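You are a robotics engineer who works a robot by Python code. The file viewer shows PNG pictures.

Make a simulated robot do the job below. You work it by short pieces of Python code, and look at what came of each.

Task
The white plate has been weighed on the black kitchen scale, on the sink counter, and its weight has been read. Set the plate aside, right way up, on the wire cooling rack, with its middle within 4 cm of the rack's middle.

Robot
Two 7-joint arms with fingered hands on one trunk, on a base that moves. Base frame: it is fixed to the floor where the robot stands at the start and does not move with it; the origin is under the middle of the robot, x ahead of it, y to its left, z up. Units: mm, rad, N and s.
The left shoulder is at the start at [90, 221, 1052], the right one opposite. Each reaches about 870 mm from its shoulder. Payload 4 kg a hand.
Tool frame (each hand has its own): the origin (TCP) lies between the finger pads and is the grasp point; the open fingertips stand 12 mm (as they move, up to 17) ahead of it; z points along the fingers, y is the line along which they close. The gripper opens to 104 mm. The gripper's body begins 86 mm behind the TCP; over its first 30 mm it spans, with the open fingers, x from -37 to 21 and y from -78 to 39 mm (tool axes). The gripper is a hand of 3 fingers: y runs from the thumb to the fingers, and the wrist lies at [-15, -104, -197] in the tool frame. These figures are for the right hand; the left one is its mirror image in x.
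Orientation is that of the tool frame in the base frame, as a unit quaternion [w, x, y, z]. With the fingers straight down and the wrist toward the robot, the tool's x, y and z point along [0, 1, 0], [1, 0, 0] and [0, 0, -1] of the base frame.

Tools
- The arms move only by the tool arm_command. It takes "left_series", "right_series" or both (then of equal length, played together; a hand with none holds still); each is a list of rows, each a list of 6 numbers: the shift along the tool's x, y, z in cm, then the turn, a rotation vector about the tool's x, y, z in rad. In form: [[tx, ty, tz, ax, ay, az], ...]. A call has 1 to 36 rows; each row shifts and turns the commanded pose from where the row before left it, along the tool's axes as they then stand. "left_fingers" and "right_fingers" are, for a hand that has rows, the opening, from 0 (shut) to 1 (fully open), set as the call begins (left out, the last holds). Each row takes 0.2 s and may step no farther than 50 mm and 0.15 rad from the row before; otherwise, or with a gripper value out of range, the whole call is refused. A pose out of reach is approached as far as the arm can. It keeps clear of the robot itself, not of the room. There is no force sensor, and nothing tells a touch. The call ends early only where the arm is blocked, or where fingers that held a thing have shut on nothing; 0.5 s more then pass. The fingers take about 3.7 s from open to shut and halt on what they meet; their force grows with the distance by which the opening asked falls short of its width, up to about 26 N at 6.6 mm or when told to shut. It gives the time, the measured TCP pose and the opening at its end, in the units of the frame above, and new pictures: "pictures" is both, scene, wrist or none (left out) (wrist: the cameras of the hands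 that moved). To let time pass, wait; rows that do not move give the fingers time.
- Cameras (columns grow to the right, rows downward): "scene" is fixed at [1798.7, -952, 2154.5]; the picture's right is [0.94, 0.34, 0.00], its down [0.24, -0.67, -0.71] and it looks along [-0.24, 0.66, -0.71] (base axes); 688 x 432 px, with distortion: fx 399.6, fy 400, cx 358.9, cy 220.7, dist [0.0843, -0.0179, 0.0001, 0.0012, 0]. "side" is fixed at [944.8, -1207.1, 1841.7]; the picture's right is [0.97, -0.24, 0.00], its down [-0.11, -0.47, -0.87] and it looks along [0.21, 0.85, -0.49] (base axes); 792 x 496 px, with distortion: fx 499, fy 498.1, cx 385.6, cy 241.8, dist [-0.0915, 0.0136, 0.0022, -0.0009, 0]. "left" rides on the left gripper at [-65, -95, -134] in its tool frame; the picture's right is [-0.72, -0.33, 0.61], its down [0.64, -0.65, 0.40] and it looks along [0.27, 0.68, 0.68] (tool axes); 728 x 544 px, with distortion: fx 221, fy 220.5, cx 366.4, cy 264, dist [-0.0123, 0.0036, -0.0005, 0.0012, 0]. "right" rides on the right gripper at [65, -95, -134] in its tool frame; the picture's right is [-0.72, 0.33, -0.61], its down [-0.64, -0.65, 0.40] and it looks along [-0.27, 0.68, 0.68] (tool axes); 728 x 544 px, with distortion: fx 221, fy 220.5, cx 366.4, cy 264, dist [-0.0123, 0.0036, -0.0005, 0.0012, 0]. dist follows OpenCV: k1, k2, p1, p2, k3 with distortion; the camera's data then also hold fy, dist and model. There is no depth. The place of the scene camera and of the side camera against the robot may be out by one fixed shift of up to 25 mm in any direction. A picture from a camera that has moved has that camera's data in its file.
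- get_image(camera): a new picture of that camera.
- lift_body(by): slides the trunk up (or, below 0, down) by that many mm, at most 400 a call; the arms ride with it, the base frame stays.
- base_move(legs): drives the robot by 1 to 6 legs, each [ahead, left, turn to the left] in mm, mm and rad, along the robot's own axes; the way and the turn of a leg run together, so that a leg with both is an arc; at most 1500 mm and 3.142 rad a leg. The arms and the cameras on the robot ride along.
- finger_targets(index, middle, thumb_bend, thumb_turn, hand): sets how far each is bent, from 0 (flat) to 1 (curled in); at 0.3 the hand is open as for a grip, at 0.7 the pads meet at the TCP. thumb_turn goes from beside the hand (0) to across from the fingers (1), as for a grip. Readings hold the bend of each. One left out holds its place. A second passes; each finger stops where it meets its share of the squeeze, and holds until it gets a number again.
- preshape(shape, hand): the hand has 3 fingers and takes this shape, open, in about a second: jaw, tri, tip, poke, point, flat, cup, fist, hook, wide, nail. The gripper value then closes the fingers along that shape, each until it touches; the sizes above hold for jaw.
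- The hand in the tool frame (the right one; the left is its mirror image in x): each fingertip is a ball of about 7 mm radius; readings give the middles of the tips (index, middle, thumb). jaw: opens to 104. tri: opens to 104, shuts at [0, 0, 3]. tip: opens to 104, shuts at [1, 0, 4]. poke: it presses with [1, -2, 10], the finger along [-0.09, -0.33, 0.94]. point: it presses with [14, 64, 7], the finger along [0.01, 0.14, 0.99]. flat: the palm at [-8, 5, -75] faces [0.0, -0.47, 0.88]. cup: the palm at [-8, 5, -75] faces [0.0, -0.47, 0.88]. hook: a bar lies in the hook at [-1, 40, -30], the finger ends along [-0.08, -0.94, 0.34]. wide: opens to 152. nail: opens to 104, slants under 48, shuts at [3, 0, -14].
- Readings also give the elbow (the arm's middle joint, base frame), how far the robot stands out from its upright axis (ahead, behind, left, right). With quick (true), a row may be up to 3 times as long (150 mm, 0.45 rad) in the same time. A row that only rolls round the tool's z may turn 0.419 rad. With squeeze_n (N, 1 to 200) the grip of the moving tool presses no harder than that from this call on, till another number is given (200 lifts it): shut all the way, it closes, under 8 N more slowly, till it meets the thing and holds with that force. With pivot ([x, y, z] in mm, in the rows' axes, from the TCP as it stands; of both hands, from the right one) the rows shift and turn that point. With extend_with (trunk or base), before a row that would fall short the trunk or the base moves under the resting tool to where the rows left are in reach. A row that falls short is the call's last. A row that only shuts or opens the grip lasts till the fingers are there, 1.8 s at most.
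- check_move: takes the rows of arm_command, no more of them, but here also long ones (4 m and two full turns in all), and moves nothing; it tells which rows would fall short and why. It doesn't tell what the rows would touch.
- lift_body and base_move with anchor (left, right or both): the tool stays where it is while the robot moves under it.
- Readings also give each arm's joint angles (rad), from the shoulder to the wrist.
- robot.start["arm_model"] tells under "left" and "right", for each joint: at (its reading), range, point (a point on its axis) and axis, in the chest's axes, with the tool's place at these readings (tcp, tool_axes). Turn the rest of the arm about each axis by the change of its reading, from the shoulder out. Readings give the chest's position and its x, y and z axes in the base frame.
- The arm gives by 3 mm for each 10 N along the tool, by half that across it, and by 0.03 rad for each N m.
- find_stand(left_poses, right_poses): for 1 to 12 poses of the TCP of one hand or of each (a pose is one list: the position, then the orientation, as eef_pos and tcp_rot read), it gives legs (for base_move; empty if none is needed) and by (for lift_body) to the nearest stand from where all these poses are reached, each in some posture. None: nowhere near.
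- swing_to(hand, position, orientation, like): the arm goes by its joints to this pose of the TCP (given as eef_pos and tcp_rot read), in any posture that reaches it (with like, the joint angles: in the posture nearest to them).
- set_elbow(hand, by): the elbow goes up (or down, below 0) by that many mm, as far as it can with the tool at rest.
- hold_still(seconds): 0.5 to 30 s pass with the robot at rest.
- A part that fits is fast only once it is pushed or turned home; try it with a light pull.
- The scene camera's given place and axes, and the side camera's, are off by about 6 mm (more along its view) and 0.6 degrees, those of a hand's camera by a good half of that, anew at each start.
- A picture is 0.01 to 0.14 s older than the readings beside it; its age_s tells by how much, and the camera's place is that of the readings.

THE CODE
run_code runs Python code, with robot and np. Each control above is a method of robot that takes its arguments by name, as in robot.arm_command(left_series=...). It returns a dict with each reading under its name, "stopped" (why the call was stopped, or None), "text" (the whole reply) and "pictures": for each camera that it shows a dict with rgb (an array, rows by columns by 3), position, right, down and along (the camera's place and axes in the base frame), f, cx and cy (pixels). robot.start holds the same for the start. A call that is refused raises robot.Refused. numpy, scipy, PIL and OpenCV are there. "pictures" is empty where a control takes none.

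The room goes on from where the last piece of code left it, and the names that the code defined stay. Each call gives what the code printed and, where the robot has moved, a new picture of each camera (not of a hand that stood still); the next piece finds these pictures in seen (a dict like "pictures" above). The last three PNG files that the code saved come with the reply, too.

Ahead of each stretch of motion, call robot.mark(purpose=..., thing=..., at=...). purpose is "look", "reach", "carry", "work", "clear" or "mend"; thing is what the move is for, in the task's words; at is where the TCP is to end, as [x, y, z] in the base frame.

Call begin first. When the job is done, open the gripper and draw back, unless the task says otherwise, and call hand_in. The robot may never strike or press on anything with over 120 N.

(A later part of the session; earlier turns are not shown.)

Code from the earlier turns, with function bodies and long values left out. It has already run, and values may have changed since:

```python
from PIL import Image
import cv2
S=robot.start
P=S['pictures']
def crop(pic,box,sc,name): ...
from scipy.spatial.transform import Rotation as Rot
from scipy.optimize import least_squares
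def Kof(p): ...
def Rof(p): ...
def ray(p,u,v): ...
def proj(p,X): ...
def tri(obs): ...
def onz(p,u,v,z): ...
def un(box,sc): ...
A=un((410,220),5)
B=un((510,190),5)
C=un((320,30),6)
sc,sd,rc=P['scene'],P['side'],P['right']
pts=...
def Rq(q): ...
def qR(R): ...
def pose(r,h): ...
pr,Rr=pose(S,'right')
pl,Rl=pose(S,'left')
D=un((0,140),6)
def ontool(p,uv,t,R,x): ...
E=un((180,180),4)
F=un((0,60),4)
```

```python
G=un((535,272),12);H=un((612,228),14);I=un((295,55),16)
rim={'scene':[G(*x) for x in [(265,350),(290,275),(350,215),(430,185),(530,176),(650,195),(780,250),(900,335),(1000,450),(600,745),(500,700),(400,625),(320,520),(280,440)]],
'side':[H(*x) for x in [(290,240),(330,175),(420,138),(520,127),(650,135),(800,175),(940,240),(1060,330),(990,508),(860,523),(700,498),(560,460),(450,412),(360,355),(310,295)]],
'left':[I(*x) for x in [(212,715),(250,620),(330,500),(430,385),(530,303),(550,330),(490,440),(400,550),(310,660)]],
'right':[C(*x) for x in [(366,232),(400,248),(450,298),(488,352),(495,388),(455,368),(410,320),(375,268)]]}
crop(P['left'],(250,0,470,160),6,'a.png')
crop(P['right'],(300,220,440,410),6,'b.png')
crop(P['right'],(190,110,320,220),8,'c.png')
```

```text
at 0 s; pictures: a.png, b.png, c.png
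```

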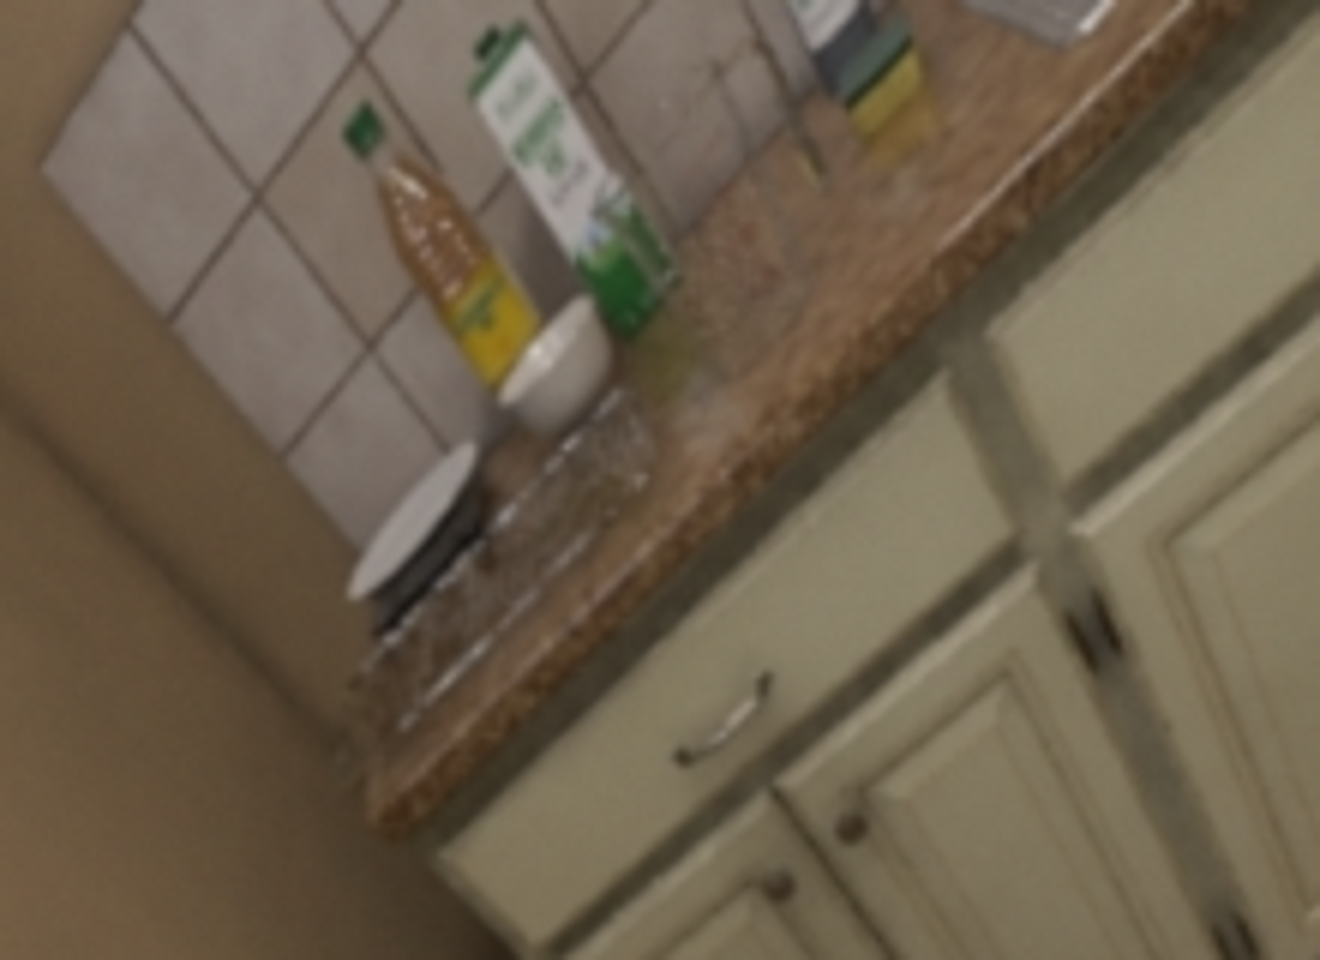

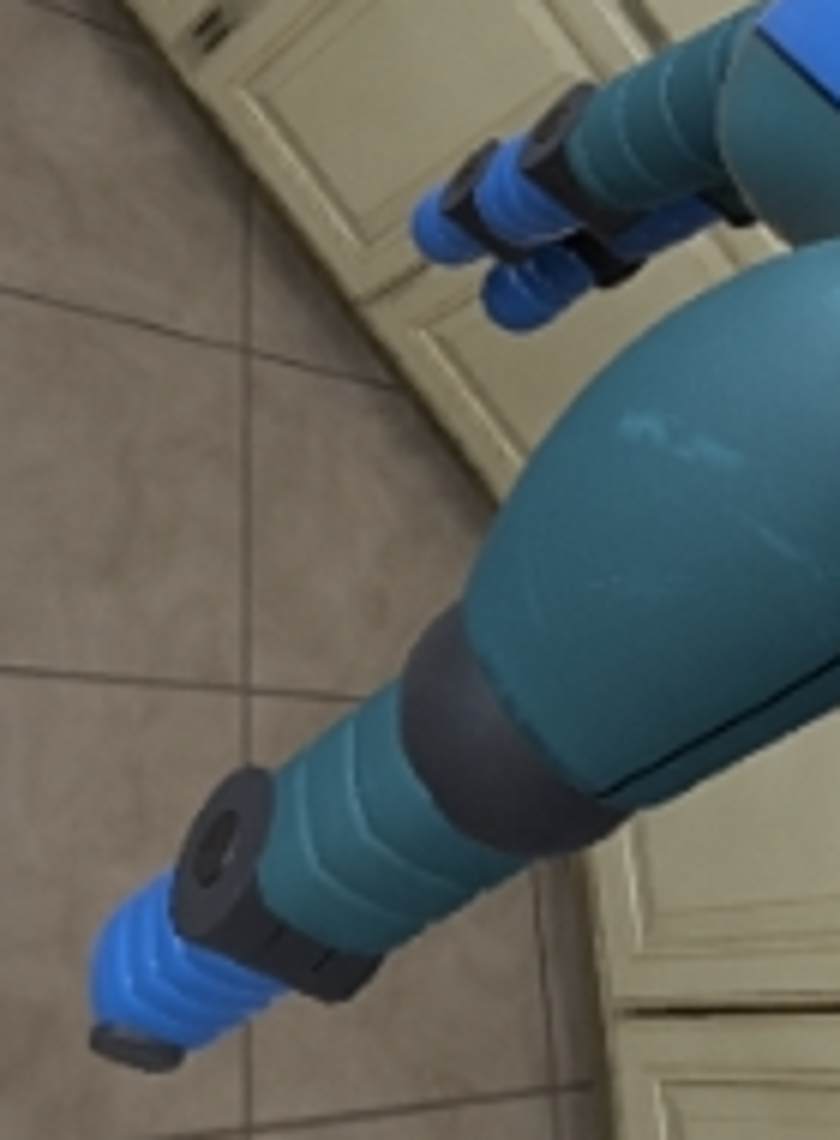

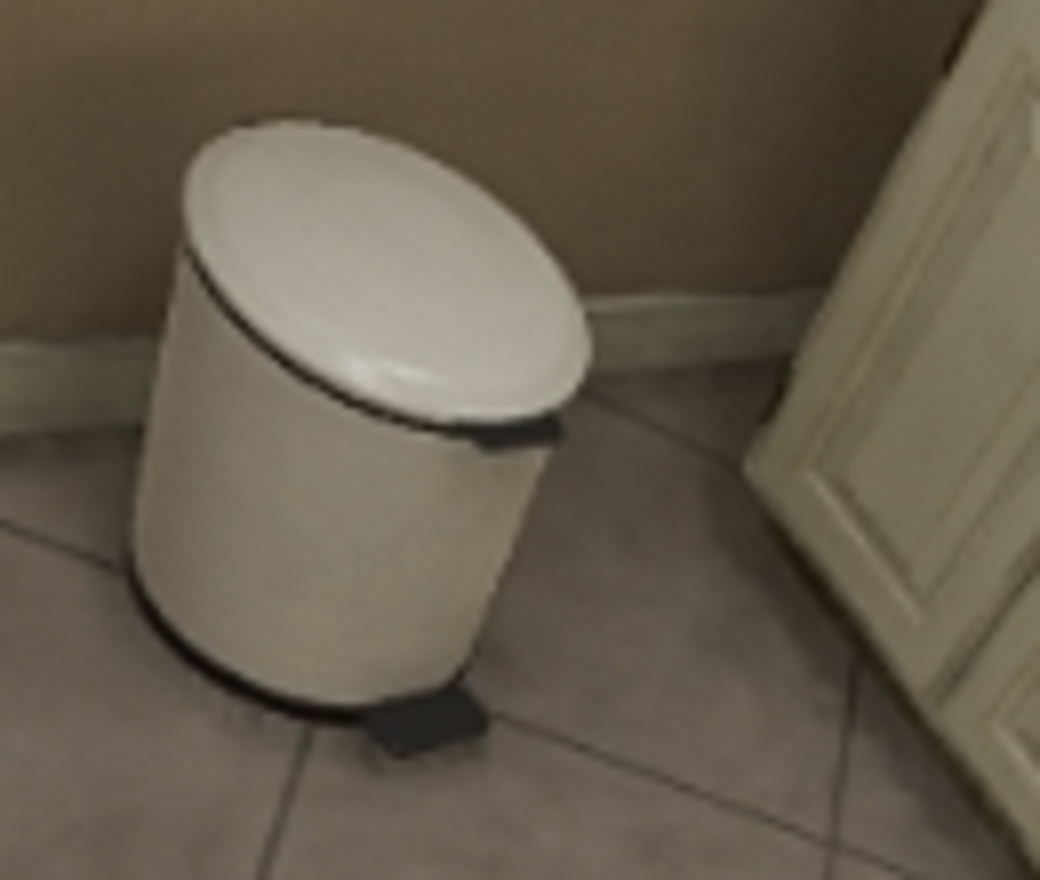

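```python
J=un((250,0),6);Kk=un((300,220),6);L=un((190,110),8)
def adj(p,dp,dr):
    q=dict(p);R=Rof(p);q['position']=np.array(p['position'])+R.T@dp
    R2=Rot.from_rotvec(dr).as_matrix()@R;q['right'],q['down'],q['along']=R2;return q
obs={k:{'scene':A(*a),'side':B(*b),'right':C(*c)} for k,(a,b,c) in pts.items() if k not in('plate','scale nl')}
for k,uv in {'counter corner':(368,812),'cap':(356,118),'rack far-left':(398,730),'bowl':(545,350),'milk cap':(485,38)}.items(): obs[k]['left']=J(*uv)
obs['knob1']={'left':J(778,886),'right':C(82,697),'side':(521.5,350.5)}
obs['knob2']={'left':J(852,828),'right':C(132,767),'side':(525,366.5)}
obs['tile0']={'left':J(42,165),'right':(440.5,5.5),'side':(715,137)}
obs['tile1']={'left':J(168,322),'right':C(607,15),'side':(703,177)}
obs['tile2']={'left':J(283,460),'right':C(502,160),'side':B(910,117)}
obs['tile3']={'left':J(258,196),'right':C(688,135),'side':B(1077,15)}
obs['pedal']={'left':E(960,268),'right':L(432,722),'side':(416.5,428),'scene':(368,326)}
obs['bintop']={'left':E(788,218),'right':L(388,265),'side':(418.5,351),'scene':(384,276)}
ftL=pl+np.array(S['left_fingertips'])@Rl.T; ftR=pr+np.array(S['right_fingertips'])@Rr.T
known=[('side',ftR[1],D(710,1060)),('side',ftR[2],D(357,1080)),('side',ftL[2],D(708,572)),('side',ftL[0],D(948,548)),('scene',ftL[0],F(764,314)),('scene',ftL[2],F(676,290)),
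('left',ftL[0],E(703,322)),('left',ftL[1],E(655,366)),('left',ftL[2],E(900,843)),('right',ftR[0],Kk(445,228)),('right',ftR[1],Kk(518,295)),('right',ftR[2],Kk(152,992))]
for c,X,uv in known: print(c,proj(P[c],X)[0]-uv)
names=['scene','side','left','right'];keys=list(obs)
X0=np.array([tri([(P[c],uv) for c,uv in obs[k].items()])[0] for k in keys])
def cams(x):
    cs={n:adj(P[n],x[6*i:6*i+3],x[6*i+3:6*i+6]/1000) for i,n in enumerate(names)}
    for n in('scene','side'): cs[n]['position']=cs[n]['position']+x[24:27]
    return cs
th=np.linspace(0,2*np.pi,721)
def circ(c,r): return np.c_[c[0]+r*np.cos(th),c[1]+r*np.sin(th),c[2]+0*th]
def sdist(uv,pts_):
    out=[]
    for q in np.array(pts_):
        i=np.argmin(((uv[:-1]-q)**2).sum(1));t=uv[i+1]-uv[i];t/=np.linalg.norm(t);d=q-uv[i];out.append(t[0]*d[1]-t[1]*d[0])
    return np.array(out)
def res(x):
    cs=cams(x);r=[]
    for i,n in enumerate(names):
        s=(4,6) if i<2 else (2.2,3.6); r+=list(x[6*i:6*i+3]/s[0])+list(x[6*i+3:6*i+6]/s[1])
    r+=list(x[24:27]/12)
    for c,X,uv in known: r+=list((proj(cs[c],X)[0]-uv)/0.8)
    for j,k in enumerate(keys):
        for c,uv in obs[k].items(): r+=list((proj(cs[c],x[31+3*j:34+3*j])[0]-uv)/0.7)
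    for c in rim: r+=list(sdist(proj(cs[c],circ(x[27:30],x[30])),rim[c])/0.7)
    return np.array(r)
o=least_squares(res,np.r_[np.zeros(27),2270,30,960,100,X0.ravel()],loss='soft_l1',diff_step=None)
print(o.cost,o.x[:24].reshape(4,6),o.x[24:31]);CS=cams(o.x);BA0=o.x.copy()
for j,k in enumerate(keys): print(k,o.x[31+3*j:34+3*j])
zc=o.x[33]
e=[onz(CS['scene'],*uv,zc-8) for uv in [(461,241),(410,310),(323,431)]];print(e,np.degrees(np.arctan2(*(e[0]-e[2])[:2])))
```

```text
side [4.4 1.4]
side [6.3 1.3]
side [4.2 1.2]
side [2.7 2.3]
scene [ 5.2 -1.3]
scene [ 6.  -1.6]
left [ 2.9 -3.3]
left [ 3.3 -3.8]
left [ 1.4 -7. ]
right [1.6 1.1]
right [1.4 1.2]
right [1.6 0.6]
53.91040446212361 [[ 0.5 -1.  -1.5 -4.4 -5.6 -1.1]
 [-0.1  1.9  2.1 -0.  -0.3 -0. ]
 [ 0.4 -2.1  2.2 -5.7 -9.5 -1.5]
 [ 0.9  0.7  0.5  0.7 -1.   0.1]] [   5.9    7.3   -7.8 2284.4   46.1  950.6  100. ]
counter corner [1837.   272.7  906.2]
cap [2271.2 -135.9 1185.5]
rack near-left [1791.4  -87.8  927.9]
rack far-right [2130.3  194.2  939. ]
rack far-left [1896.7  267.   932.9]
scale fl [2190.4  156.3  928.8]
bowl [2134.  -136.6  976.1]
milk cap [2227.  -256.2 1145.6]
knob1 [1763.5   30.6  605.6]
knob2 [1735.4  -51.1  606.9]
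tile0 [2440.    98.5 1350.7]
tile1 [2440.   101.  1205.6]
tile2 [2440.8  102.9 1058.7]
tile3 [2398.3  -39.7 1206.9]
pedal [1446.3  245.5   36.6]
bintop [1485.9  391.4  355.5]
[array([1832.1,  270. ,  898.2]), array([1714.5, -128.4,  898.2]), array([1576.7, -598.3,  898.2])] 16.38550651121239
at 0 s; pictures: none, as the robot has not moved
```

```python
ang=np.radians(-16.4);W=Rot.from_euler('z',ang).as_matrix()
toab=lambda X:np.array(X,float)@W
frab=lambda X:np.array(X,float)@W.T
print('plate',toab(o.x[27:30]))
for j,k in enumerate(keys): print(k,toab(o.x[31+3*j:34+3*j]))
print('jug',toab(tri([(CS['scene'],A(202,520)),(CS['side'],B(530,470))])[0]))
print('button',toab(tri([(CS['scene'],G(188,442)),(CS['side'],H(372,468))])[0]))
for a,b in [((232,238),(195,310)),((170,365),(285,435)),((245,408),(375,430))]: print('disp',toab(tri([(CS['scene'],G(*a)),(CS['side'],H(*b))])[0]))
for uv in [(100,365),(300,373),(500,383)]: print('wall base',toab(onz(CS['side'],*uv,0)))
print('sill',toab(tri([(CS['scene'],(458,113)),(CS['side'],(472,121))])[0]))
for uv in [(283,168),(330,232),(382,302),(399,365),(402,410),(411,490),(397,540),(326,510),(303,543),(355,543)]: print('cab',uv,toab(onz(CS['right'],*uv,100)))
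def ortho(p,z,a0,a1,b0,b1,s,name=None,step=50):
    aa=np.arange(a0,a1,1/s);bb=np.arange(b1,b0,-1/s);Ag,Bg=np.meshgrid(aa,bb)
    X=frab(np.c_[Ag.ravel(),Bg.ravel(),np.full(Ag.size,z)])
    c=(X-p['position'])@Rof(p).T;x=c[:,0]/c[:,2];y=c[:,1]/c[:,2];r2=x*x+y*y;k1,k2,p1,p2,k3=p['dist'];g=1+k1*r2+k2*r2*r2
    u=p['f']*(x*g+2*p1*x*y+p2*(r2+2*x*x))+p['cx'];v=p['fy']*(y*g+p1*(r2+2*y*y)+2*p2*x*y)+p['cy'];u[c[:,2]<=0]=-99
    im=cv2.remap(np.array(p['rgb']).astype(np.uint8),u.reshape(Ag.shape).astype(np.float32),v.reshape(Ag.shape).astype(np.float32),cv2.INTER_CUBIC)
    for a in range(int(np.ceil(a0/step)*step),a1,step):
        cv2.putText(im,str(a),(int((a-a0)*s)-15,12),0,0.4,(255,255,0))
        for b in range(int(np.ceil(b0/step)*step),b1,step):
            cv2.drawMarker(im,(int((a-a0)*s),int((b1-b)*s)),(0,255,255),0,7);cv2.putText(im,str(b),(0,int((b1-b)*s)+4),0,0.4,(255,255,0))
    if name: Image.fromarray(im).save(name)
    return im
_=ortho(CS['scene'],931,1650,2330,230,870,1.6,'a.png')
_=ortho(CS['side'],931,1650,2330,230,870,1.6,'b.png')
```

```text
plate [2178.4  689.2  950.6]
counter corner [1685.2  780.2  906.2]
cap [2217.2  510.9 1185.5]
rack near-left [1743.3  421.5  927.9]
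rack far-right [1988.8  787.7  939. ]
rack far-left [1744.2  791.7  932.9]
scale fl [2057.1  768.3  928.8]
bowl [2085.7  471.4  976.1]
milk cap [2208.7  383.  1145.6]
knob1 [1683.1  527.3  605.6]
knob2 [1679.2  441.   606.9]
tile0 [2312.9  783.3 1350.7]
tile1 [2312.2  785.8 1205.6]
tile2 [2312.4  787.8 1058.7]
tile3 [2311.9  639.  1206.9]
pedal [1318.2  643.9   36.6]
bintop [1314.9  795.   355.5]
jug [1843.6  293.6 1060.9]
button [2074.4  633.1  936.2]
disp [2062.1  717.6  932.1]
disp [2063.2  660.6  930.1]
disp [2084.1  655.2  934.8]
wall base [-368.4  983.7    0. ]
wall base [720.6 998.3  -0. ]
wall base [1741.2  972.8    0. ]
sill [1485.6  973.1 1331.8]
cab (283, 168) [1730.6  780.6  100. ]
cab (330, 232) [1721.8  173.9  100. ]
cab (382, 302) [1715.9 -519.5  100. ]
cab (399, 365) [1465.1 -926.8  100. ]
cab (402, 410) [ 1253.7 -1108.2   100. ]
cab (411, 490) [  970.8 -1390.6   100. ]
cab (397, 540) [  758.  -1399.2   100. ]
cab (326, 510) [ 621.2 -940.6  100. ]
cab (303, 543) [ 497.1 -914.6  100. ]
cab (355, 543) [  623.4 -1159.8   100. ]
at 0 s; pictures: a.png, b.png
```

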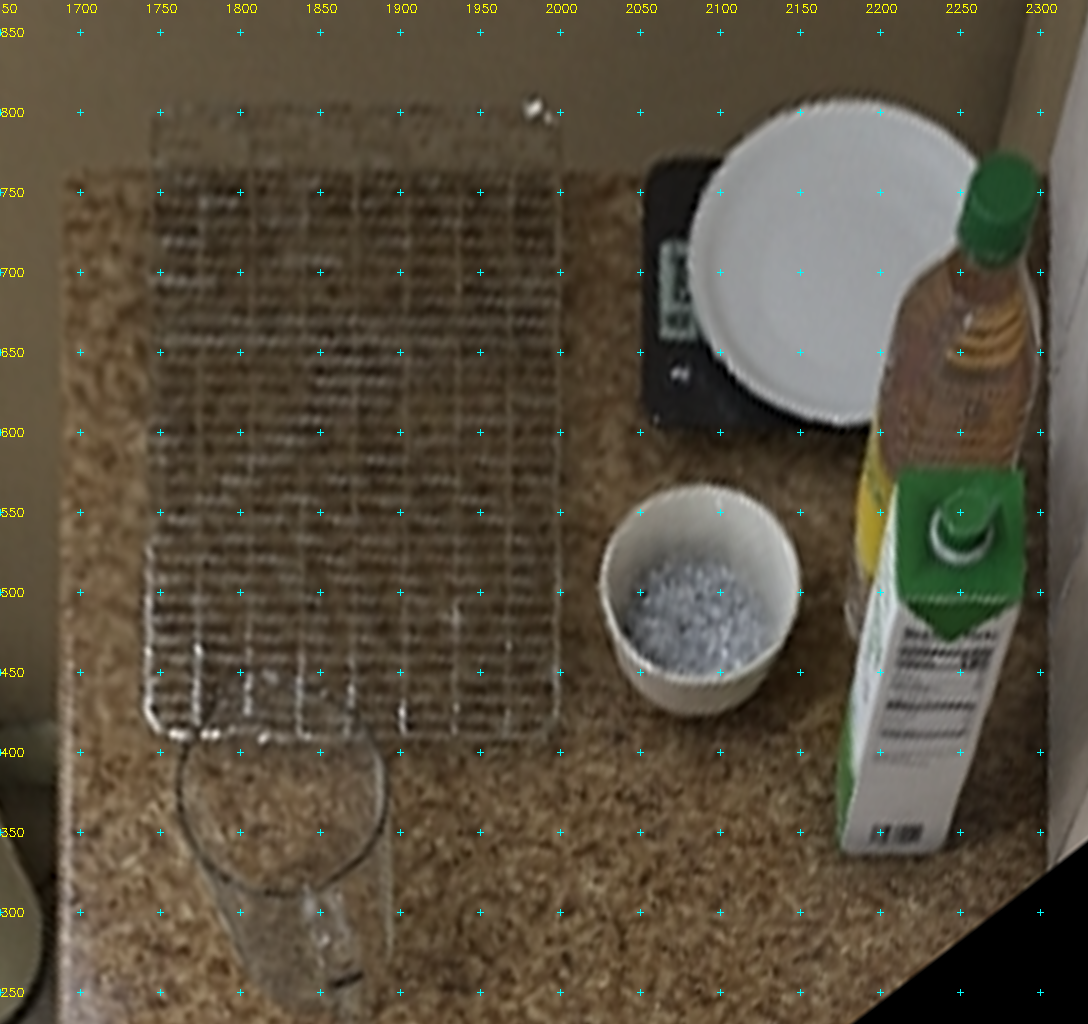

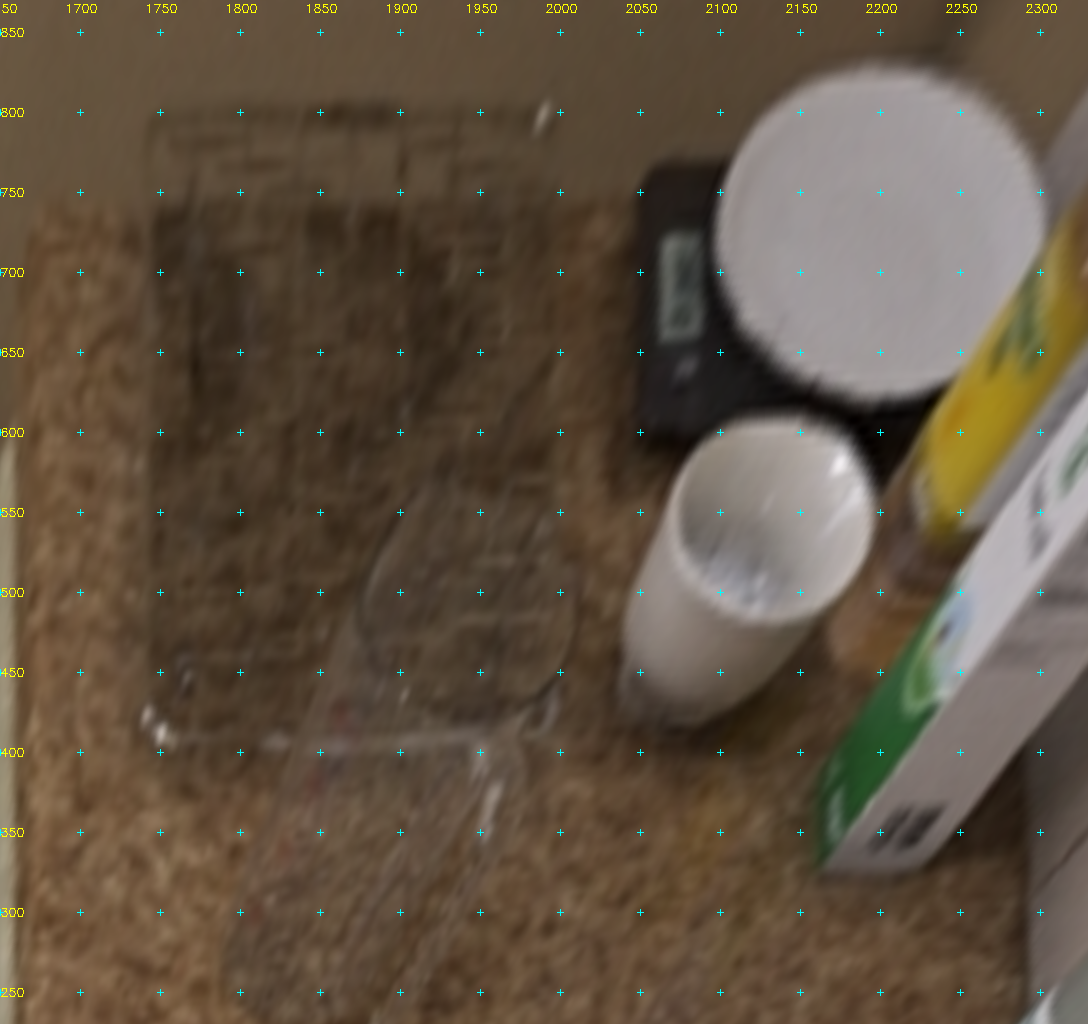

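```python
AM=S['arm_model']['left']
def fk(q):
    R=np.eye(3);t=np.zeros(3);ps=[]
    for i in range(7):
        p=np.array(AM['point'][i]);ax=np.array(AM['axis'][i]);ps.append(R@p+t)
        Ri=Rot.from_rotvec(ax/np.linalg.norm(ax)*(q[i]-AM['at'][i])).as_matrix()
        t=R@(p-Ri@p)+t;R=R@Ri
    return R@np.array(AM['tcp'])+t,R@np.array(AM['tool_axes']).T,np.array(ps)
rg=np.array(AM['range'])
def ik(p,R,q0,w=3):
    def f(q):
        t,Rr_,_=fk(q);return np.r_[t-p,200*Rot.from_matrix(Rr_@R.T).as_rotvec(),w*(q-q0)]
    s=least_squares(f,np.clip(q0,rg[:,0]+1e-3,rg[:,1]-1e-3),bounds=(rg[:,0],rg[:,1]));return s.x,np.linalg.norm(s.fun[:6])
def Rg(phi,psi=0,roll=0):  # in counter axes; fingers under, thumb on top
    f=np.radians(phi);z=np.array([np.cos(f),0,-np.sin(f)]);y=np.array([-np.sin(f),0,-np.cos(f)])
    return Rot.from_euler('z',psi,degrees=True).as_matrix()@Rot.from_euler('x',roll,degrees=True).as_matrix()@np.c_[np.cross(y,z),y,z]
def rows_from(p0,R0,path):
    rows=[]
    for p,R in path:
        rows.append(list(map(float,np.r_[R0.T@(p-p0)/10,Rot.from_matrix(R0.T@R).as_rotvec()])));p0,R0=p,R
    return rows
WR=np.array([15,-104,-197.]);FL=np.array([0,0.6047,0.7965])
def rollpath(p0,R0,p1,R1,n,sgn,bump=0):
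    Rh=Rot.from_rotvec(FL*np.pi*sgn).as_matrix();rv=Rot.from_matrix(R1@(R0@Rh).T).as_rotvec()
    w0=p0+R0@WR;w1=p1+R1@WR;out=[]
    for i in range(1,n+1):
        s=i/n;R=Rot.from_rotvec(rv*s).as_matrix()@R0@Rot.from_rotvec(FL*np.pi*sgn*s).as_matrix()
        w=w0+(w1-w0)*s+np.array([0,0,bump*np.sin(np.pi*s)]);out.append((w-R@WR,R))
    return out
np.set_printoptions(precision=2,suppress=True,linewidth=170)
q0=np.array(AM['at']);p0,R0,_=fk(q0)
for lift in (0,100,200):
  ch=np.array([1345+3.6,335,1037.7+lift])
  for sgn in (1,-1):
    q=q0.copy();m=0
    for p,R in rollpath(p0,R0,np.array([2050,689,985])-ch,Rg(45),24,sgn):
        q,e=ik(p,R,q);m=max(m,e)
    print(lift,sgn,q,round(m,1),fk(q)[2][3]+ch)
    if m<5:
        for p,R in [((2093,689,950),Rg(45)),((2085,689,1000),Rg(5)),((1930,650,1010),Rg(5)),((1785,607,990),Rg(10)),((1785,607,950),Rg(45))]:
            q,e=ik(np.array(p)-ch,R,q);print('    ',p,q,round(e,1),fk(q)[2][3]+ch)
```

```text
0 1 [ 1.37  1.   -0.79  1.09  1.36 -1.83 -2.82] 0.0 [1693.98  745.3  1080.43]
     (2093, 689, 950) [ 1.41  0.86 -0.85  0.81  1.29 -1.73 -2.95] 0.1 [1719.4   705.63 1076.65]
     (2085, 689, 1000) [ 0.96  1.17 -0.57  1.62  1.01 -1.2  -2.57] 0.1 [1626.83  811.87 1016.85]
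     (1930, 650, 1010) [ 0.69  1.51 -0.37  2.23  1.1  -1.27 -2.19] 0.1 [1529.22  863.66 1057.61]
     (1785, 607, 990) [-1.14  1.92  1.45  2.51  1.38 -1.15 -1.96] 19.3 [1441.13  855.2  1160.08]
     (1785, 607, 950) [-1.15  2.15  1.43  2.2   1.89 -1.39 -2.21] 0.1 [1504.07  830.01 1180.56]
0 -1 [ 1.48  0.6  -0.05  0.49  0.44 -2.01  3.  ] 40.3 [1744.18  641.97 1088.36]
100 1 [ 1.18  1.   -0.81  1.19  1.33 -1.67 -2.78] 0.0 [1682.11  760.93 1132.07]
     (2093, 689, 950) [ 1.24  0.85 -0.86  0.89  1.28 -1.58 -2.91] 0.1 [1711.28  718.76 1125.39]
     (2085, 689, 1000) [ 0.78  1.11 -0.6   1.63  0.87 -1.04 -2.51] 0.1 [1612.29  812.59 1069.96]
     (1930, 650, 1010) [ 0.46  1.39 -0.41  2.26  0.81 -1.17 -2.14] 0.1 [1519.28  863.93 1100.07]
     (1785, 607, 990) [ 0.15  1.28 -0.    2.51  1.07 -1.47 -2.23] 50.5 [1476.41  864.13 1052.58]
     (1785, 607, 950) [ 0.49  1.18 -0.28  2.37  1.37 -1.88 -2.11] 0.1 [1550.89  840.33 1048.16]
100 -1 [ 1.01  0.4   0.26  1.13  0.19 -2.01  3.  ] 23.7 [1718.01  639.08 1022.98]
200 1 [ 1.05  0.96 -0.87  1.18  1.29 -1.49 -2.78] 0.0 [1675.07  761.04 1189.81]
     (2093, 689, 950) [ 1.12  0.78 -0.91  0.83  1.25 -1.4  -2.94] 0.1 [1708.42  710.27 1181.54]
     (2085, 689, 1000) [ 0.64  1.   -0.62  1.55  0.71 -0.89 -2.5 ] 0.1 [1601.77  799.43 1118.96]
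     (1930, 650, 1010) [ 0.26  1.19 -0.45  2.19  0.52 -1.08 -2.18] 0.1 [1502.44  848.38 1123.54]
     (1785, 607, 990) [-0.22  0.44 -0.03  2.51  0.29 -1.49 -2.82] 25.3 [1371.76  693.84  949.76]
     (1785, 607, 950) [ 0.18  0.76 -0.19  2.32  0.86 -2.01 -2.41] 0.1 [1500.82  774.4  1013.87]
200 -1 [ 0.86  0.32  0.28  1.17  0.13 -1.93  3.  ] 0.0 [1692.76  627.18 1071.49]
     (2093, 689, 950) [ 0.98  0.34  0.27  0.82  0.11 -1.7   2.99] 0.1 [1715.09  621.81 1107.34]
     (2085, 689, 1000) [ 0.53  0.18  0.34  1.55  0.2  -1.28  2.94] 0.1 [1613.73  609.4   985.11]
     (1930, 650, 1010) [ 0.16  0.05  0.27  2.18  0.17 -1.52  2.99] 0.0 [1498.93  582.18  928.38]
     (1785, 607, 990) [-0.2  -0.04  0.12  2.51  0.13 -1.59  3.  ] 25.6 [1380.33  551.89  919.34]
     (1785, 607, 950) [ 0.1  -0.4   0.26  2.37 -0.46 -2.01  2.6 ] 35.4 [1472.11  440.99  945.16]
at 0 s; pictures: none, as the robot has not moved
```

```python
def test(stand,lift,psi_p=3,psi_q=-30):
    off=np.array([stand[0],stand[1],lift])
    path=rollpath(pl,Rl,np.array([2045,686,985])-off,Rg(45,psi_p),12,1)
    u=np.array([np.cos(np.radians(psi_q)),np.sin(np.radians(psi_q)),0]);g=np.array([1870,607,0])-88*u
    for p,R in [((2093,686,950),Rg(45,psi_p)),((2090,686,975),Rg(20,psi_p)),((2085,686,1000),Rg(0,psi_p)),((1930,670,1010),Rg(0,psi_q/2)),(g+[0,0,990],Rg(5,psi_q)),(g+[0,0,970],Rg(25,psi_q)),(g+[0,0,950],Rg(45,psi_q)),(g-40*u+[0,0,955],Rg(45,psi_q)),(g-50*u+[0,0,1060],Rg(45,psi_q))]:
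        path.append((np.array(p)-off,R))
    r=robot.check_move(left_series=rows_from(pl,Rl,path));print(stand,lift,r['text'][:600]);return r
for st,lf in [((1345,335),100),((1345,335),150),((1345,335),200),((1330,335),150),((1330,300),150)]: r=test(st,lf)
print(r.keys())
```

```text
(1345, 335) 100 every row is in reach
left fingertips at the last pose, as now bent (base frame): [[374.0, 366.0, 919.0], [366.0, 352.0, 917.0], [442.0, 320.0, 1002.0]]
(1345, 335) 150 every row is in reach
left fingertips at the last pose, as now bent (base frame): [[374.0, 366.0, 869.0], [366.0, 351.0, 867.0], [442.0, 320.0, 952.0]]
(1345, 335) 200 every row is in reach
left fingertips at the last pose, as now bent (base frame): [[374.0, 366.0, 819.0], [366.0, 352.0, 817.0], [442.0, 320.0, 902.0]]
(1330, 335) 150 every row is in reach
left fingertips at the last pose, as now bent (base frame): [[389.0, 366.0, 869.0], [381.0, 351.0, 867.0], [457.0, 320.0, 952.0]]
(1330, 300) 150 every row is in reach
left fingertips at the last pose, as now bent (base frame): [[389.0, 401.0, 869.0], [380.0, 387.0, 867.0], [457.0, 355.0, 952.0]]
dict_keys(['stopped', 'text', 'every row is in reach', 'left fingertips at the last pose, as now bent (base frame)', 'pictures'])
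at 0 s; pictures: scene, side
```

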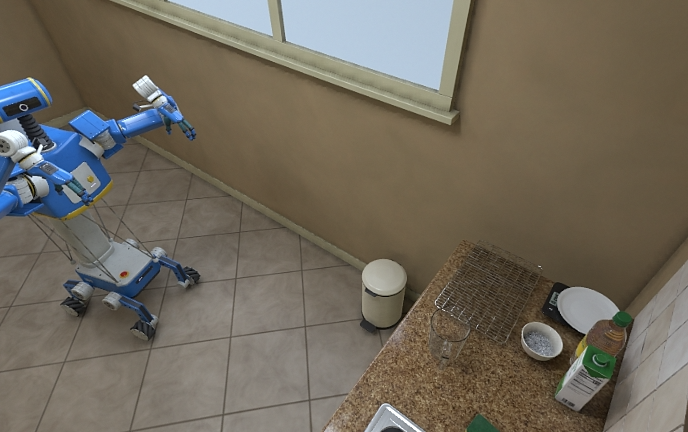

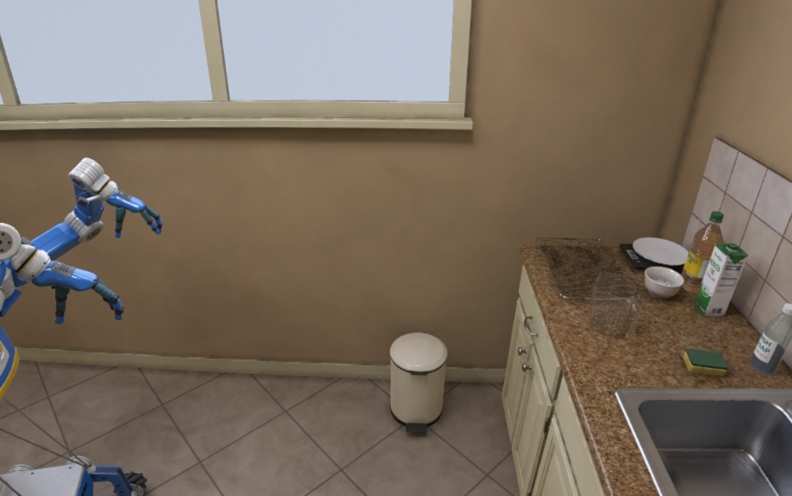

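```python
def basepose(r):
    x,y,h=r['robot x, y, heading'];return toab([x,y,0])[:2],h-ang
def leg_to(r,ab,h=0):
    p,h0=basepose(r);t=h-h0;d=Rot.from_euler('z',-(h0+t/2)).as_matrix()[:2,:2]@(np.array(ab)-p)/np.sinc(t/2/np.pi)
    return [float(d[0]),float(d[1]),float(t)]
fl=lambda X:[float(round(v,1)) for v in frab(X)]
lg=leg_to(S,(950,260));print(lg)
robot.mark(purpose='reach',thing='white plate',at=fl([1335+527,320+262,1134]))
r=robot.base_move(legs=[lg]);print(r['text']);print(basepose(r));r1=r
```

```text
[981.1387386198991, 121.02578286985928, -0.28923399732707]
time: 5.3
left_eef_pos: [1568.4, 82.7, 1134.7]
left_tcp_rot: [0.0, 0.8, 0.601, -0.001]
left_finger_gap: 103.5
left_shape: jaw
left_bend: [0.3, 0.3, 0.3, 0.97]
left_fingertips: [[-5.9, 57.5, 2.8], [10.8, 59.0, 4.1], [1.2, -58.5, 1.7]]
left_joint angles: [1.299, 1.18, -0.304, 1.833, 1.323, -1.974, 0.747]
left_elbow: [1409.9, 333.5, 1094.5]
right_eef_pos: [1432.5, -440.6, 1216.1]
right_tcp_rot: [-0.001, 0.801, 0.599, -0.001]
right_finger_gap: 103.8
right_shape: jaw
right_bend: [0.3, 0.3, 0.3, 0.97]
right_fingertips: [[5.9, 58.1, 2.5], [-11.7, 59.2, 3.9], [-0.3, -58.4, 1.7]]
right_joint angles: [1.665, 1.253, -0.625, 1.541, -1.702, 1.904, -2.515]
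right_elbow: [1142.0, -528.5, 1174.1]
trunk travel left (down, up): [-453.0, 487.0]
robot x, y, heading: [993.3, -17.9, -0.284]
stands out: [620.0, 343.0, 540.0, 522.0]
chest position: [991.7, -23.1, 1037.0]
chest axes: [[0.9594, -0.282, -0.0019], [0.282, 0.9594, 0.0002], [0.0018, -0.0007, 1.0]]
(array([957.94, 263.28]), np.float64(0.0022339973270700253))
at 5 s; pictures: scene, right, left, side
```

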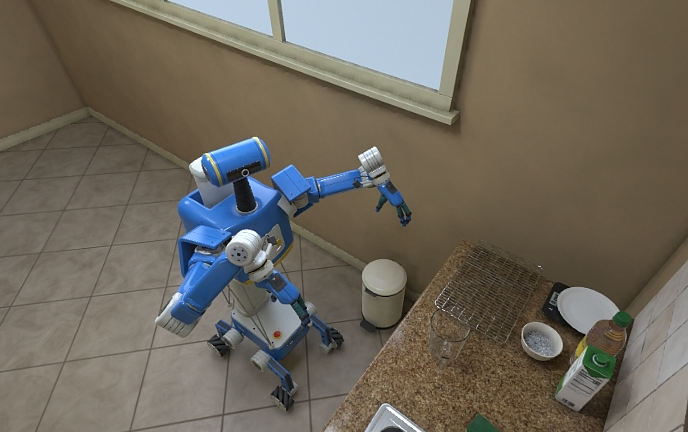

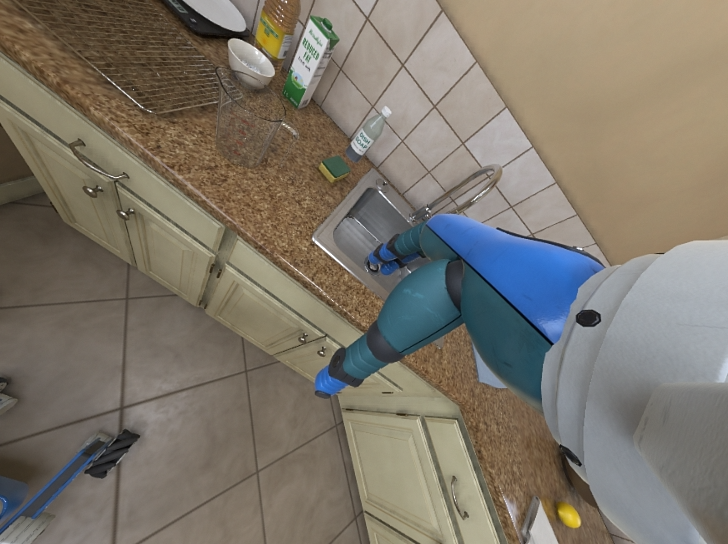

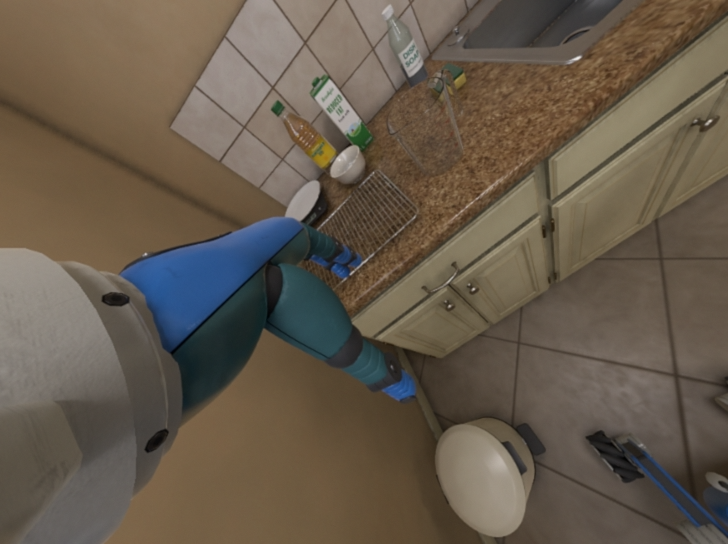

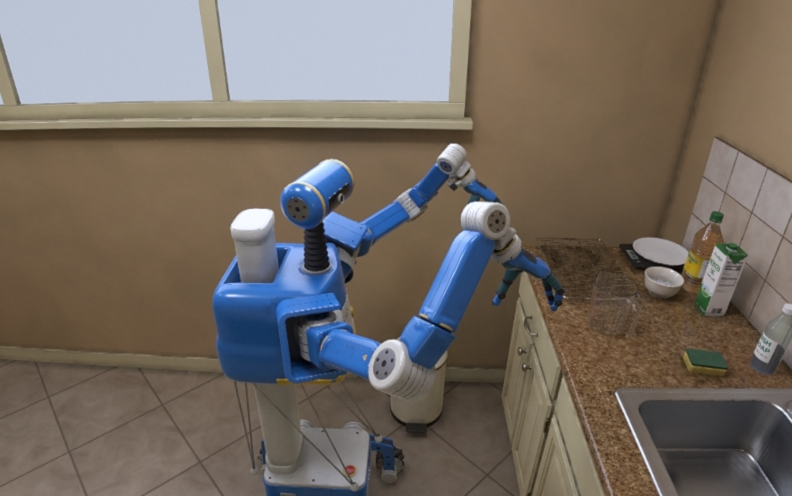

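```python
P1=dict(seen)
def fix(p,n,x=None):
    x=BA0 if x is None else x;i=names.index(n);q=adj(p,x[6*i:6*i+3],x[6*i+3:6*i+6]/1000)
    if i<2:q['position']=q['position']+x[24:27]
    return q
l1=fix(P1['left'],'left');rr1=fix(P1['right'],'right')
for uv in [(526,423),(545,451)]: print('pedal',toab(onz(l1,*uv,36)))
for uv in [(587,437),(625,484)]: print('wheel',toab(onz(l1,*uv,50)))
print('knobs',toab(tri([(l1,(451,307)),(rr1,(89,191))])[0]),toab(tri([(l1,(474,290)),(rr1,(123,214))])[0]))
print('door bottom',toab(tri([(l1,(441,358)),(CS['right'],(283,168))])[0]))
crop(P1['left'],(275,130,385,240),9,'a.png');crop(P1['right'],(150,0,290,70),9,'b.png')
```

```text
pedal [1362.38  628.98   36.  ]
pedal [1273.15  633.05   36.  ]
wheel [1264.25  486.21   50.  ]
wheel [1145.73  492.4    50.  ]
knobs [1673.78  525.85  609.45] [1676.78  443.63  604.84]
door bottom [1704.62  764.15  125.67]
at 5 s; pictures: a.png, b.png
```

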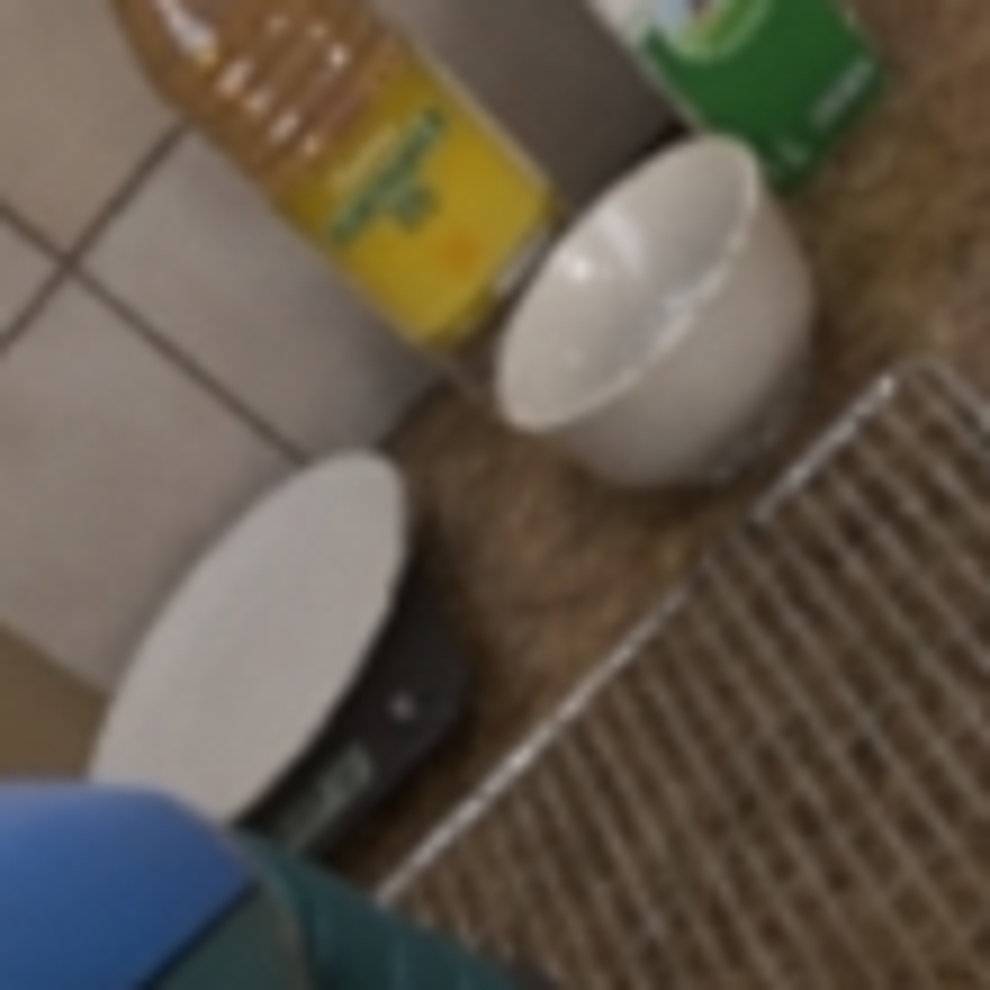

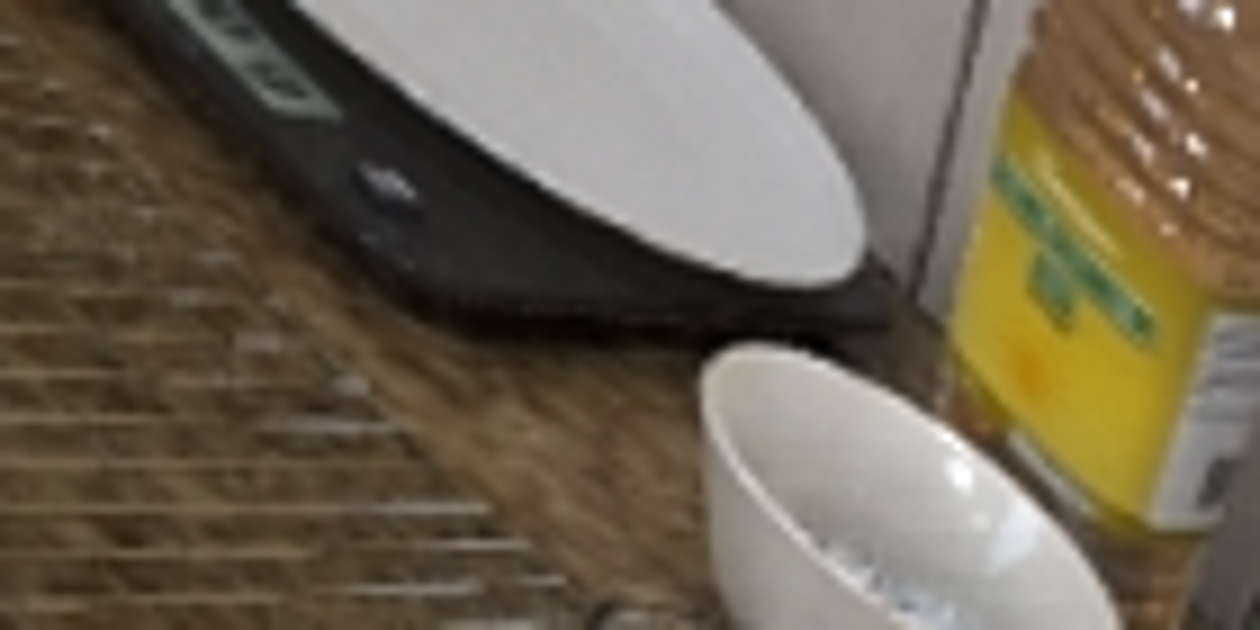

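```python
robot.mark(purpose='reach',thing='white plate',at=fl([1332+527,318+262,1134+140]))
r2=robot.base_move(legs=[leg_to(r1,(1330,318))]);print(r2['stopped'],basepose(r2))
P2={c:robot.get_image(camera=c)['pictures'][c] for c in ('left','right','scene','side')}
if not r2['stopped']:
    r3=robot.lift_body(by=140);print(r3['text'])
Image.fromarray(P2['left']['rgb']).save('a.png');Image.fromarray(P2['right']['rgb']).save('b.png')
```

```text
None (array([1322.08,  315.62]), np.float64(-0.004766002672929981))
time: 10.4
left_eef_pos: [1936.3, 27.0, 1273.0]
left_tcp_rot: [-0.001, 0.802, 0.598, -0.001]
left_finger_gap: 103.5
left_shape: jaw
left_bend: [0.3, 0.3, 0.3, 0.97]
left_fingertips: [[-5.9, 57.5, 2.8], [10.8, 59.0, 4.1], [1.2, -58.5, 1.7]]
left_joint angles: [1.297, 1.18, -0.304, 1.834, 1.323, -1.972, 0.747]
left_elbow: [1774.8, 278.1, 1236.4]
right_eef_pos: [1799.2, -494.7, 1354.9]
right_tcp_rot: [-0.001, 0.802, 0.597, -0.001]
right_finger_gap: 103.7
right_shape: jaw
right_bend: [0.3, 0.3, 0.3, 0.97]
right_fingertips: [[5.9, 58.1, 2.5], [-11.7, 59.2, 3.9], [-0.3, -58.4, 1.7]]
right_joint angles: [1.665, 1.253, -0.625, 1.543, -1.702, 1.902, -2.515]
right_elbow: [1501.2, -581.2, 1314.9]
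trunk travel left (down, up): [-593.0, 347.0]
robot x, y, heading: [1357.2, -70.5, -0.291]
stands out: [622.0, 345.0, 540.0, 522.0]
chest position: [1359.8, -75.9, 1176.0]
chest axes: [[0.9579, -0.287, -0.0029], [0.287, 0.9579, 0.0001], [0.0028, -0.0009, 1.0]]
at 10 s; pictures: scene, right, left, side, a.png, b.png
```

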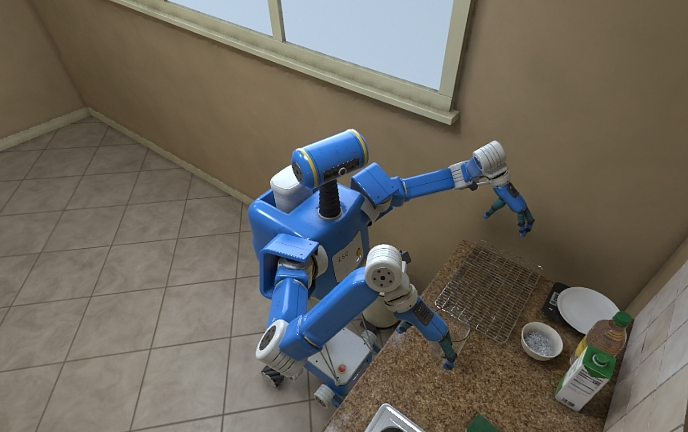

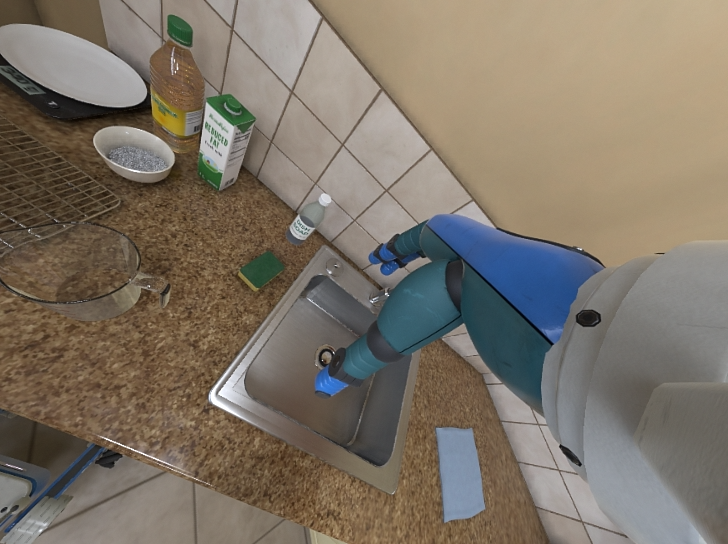

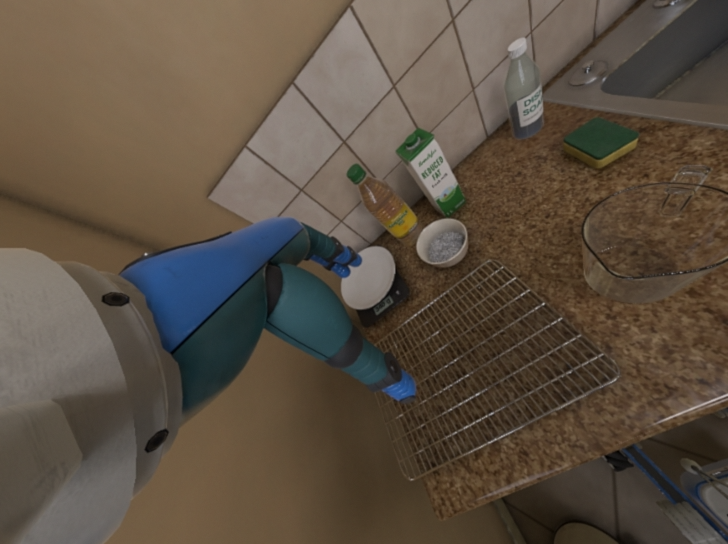

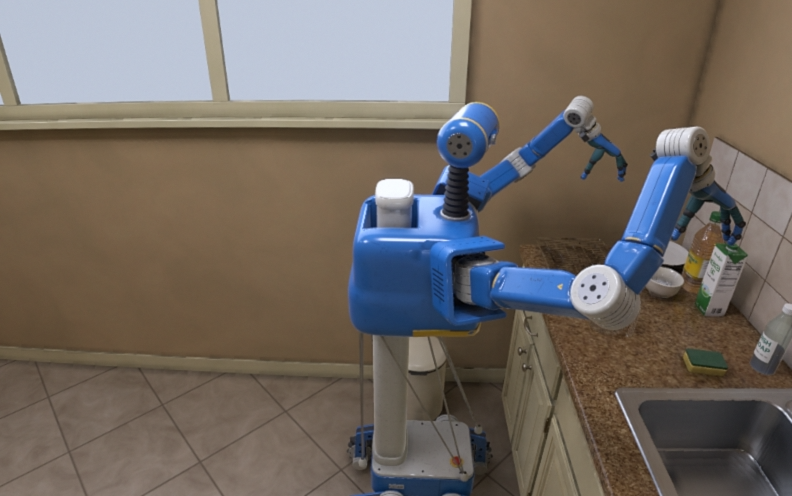

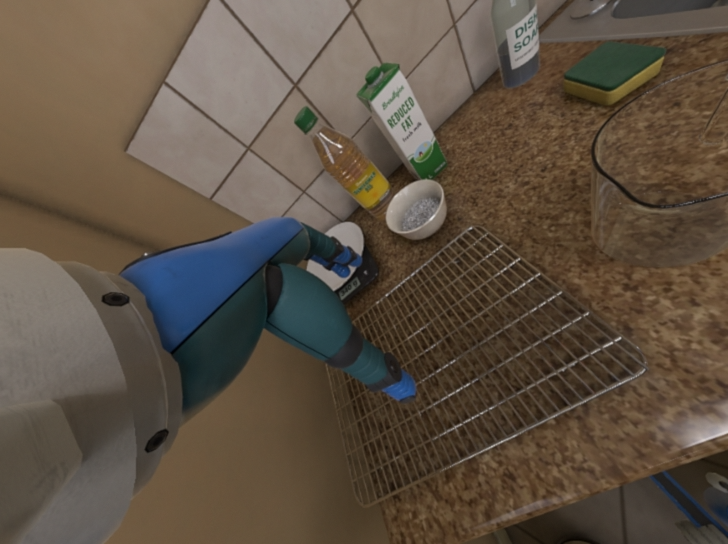

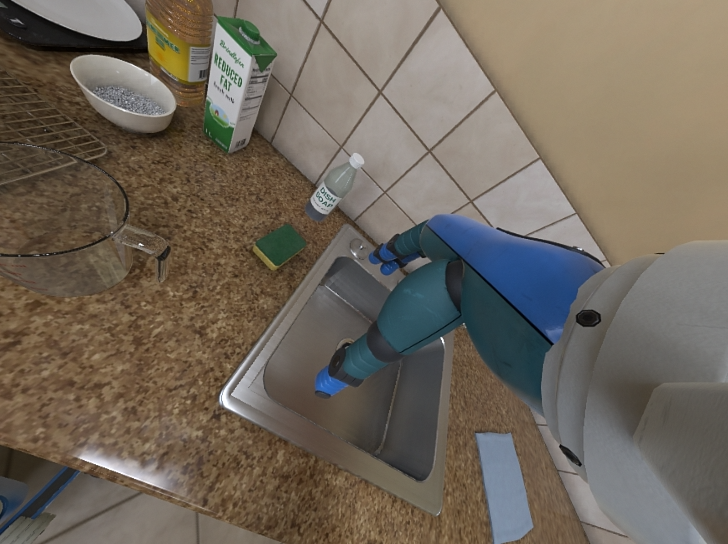

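```python
P3=dict(seen)
def cropg(pic,box,sc,name,g=0.7):
    a=(np.array(pic['rgb'])/255.)**g*255
    im=Image.fromarray(a.astype(np.uint8)).crop(box);im.resize((int(im.width*sc),int(im.height*sc)),Image.BICUBIC).save(name)
cropg(P3['right'],(0,10,170,135),8,'a.png');cropg(P3['left'],(330,235,425,335),11,'b.png');cropg(P2['left'],(295,215,390,315),11,'c.png')
```

```text
at 10 s; pictures: a.png, b.png, c.png
```

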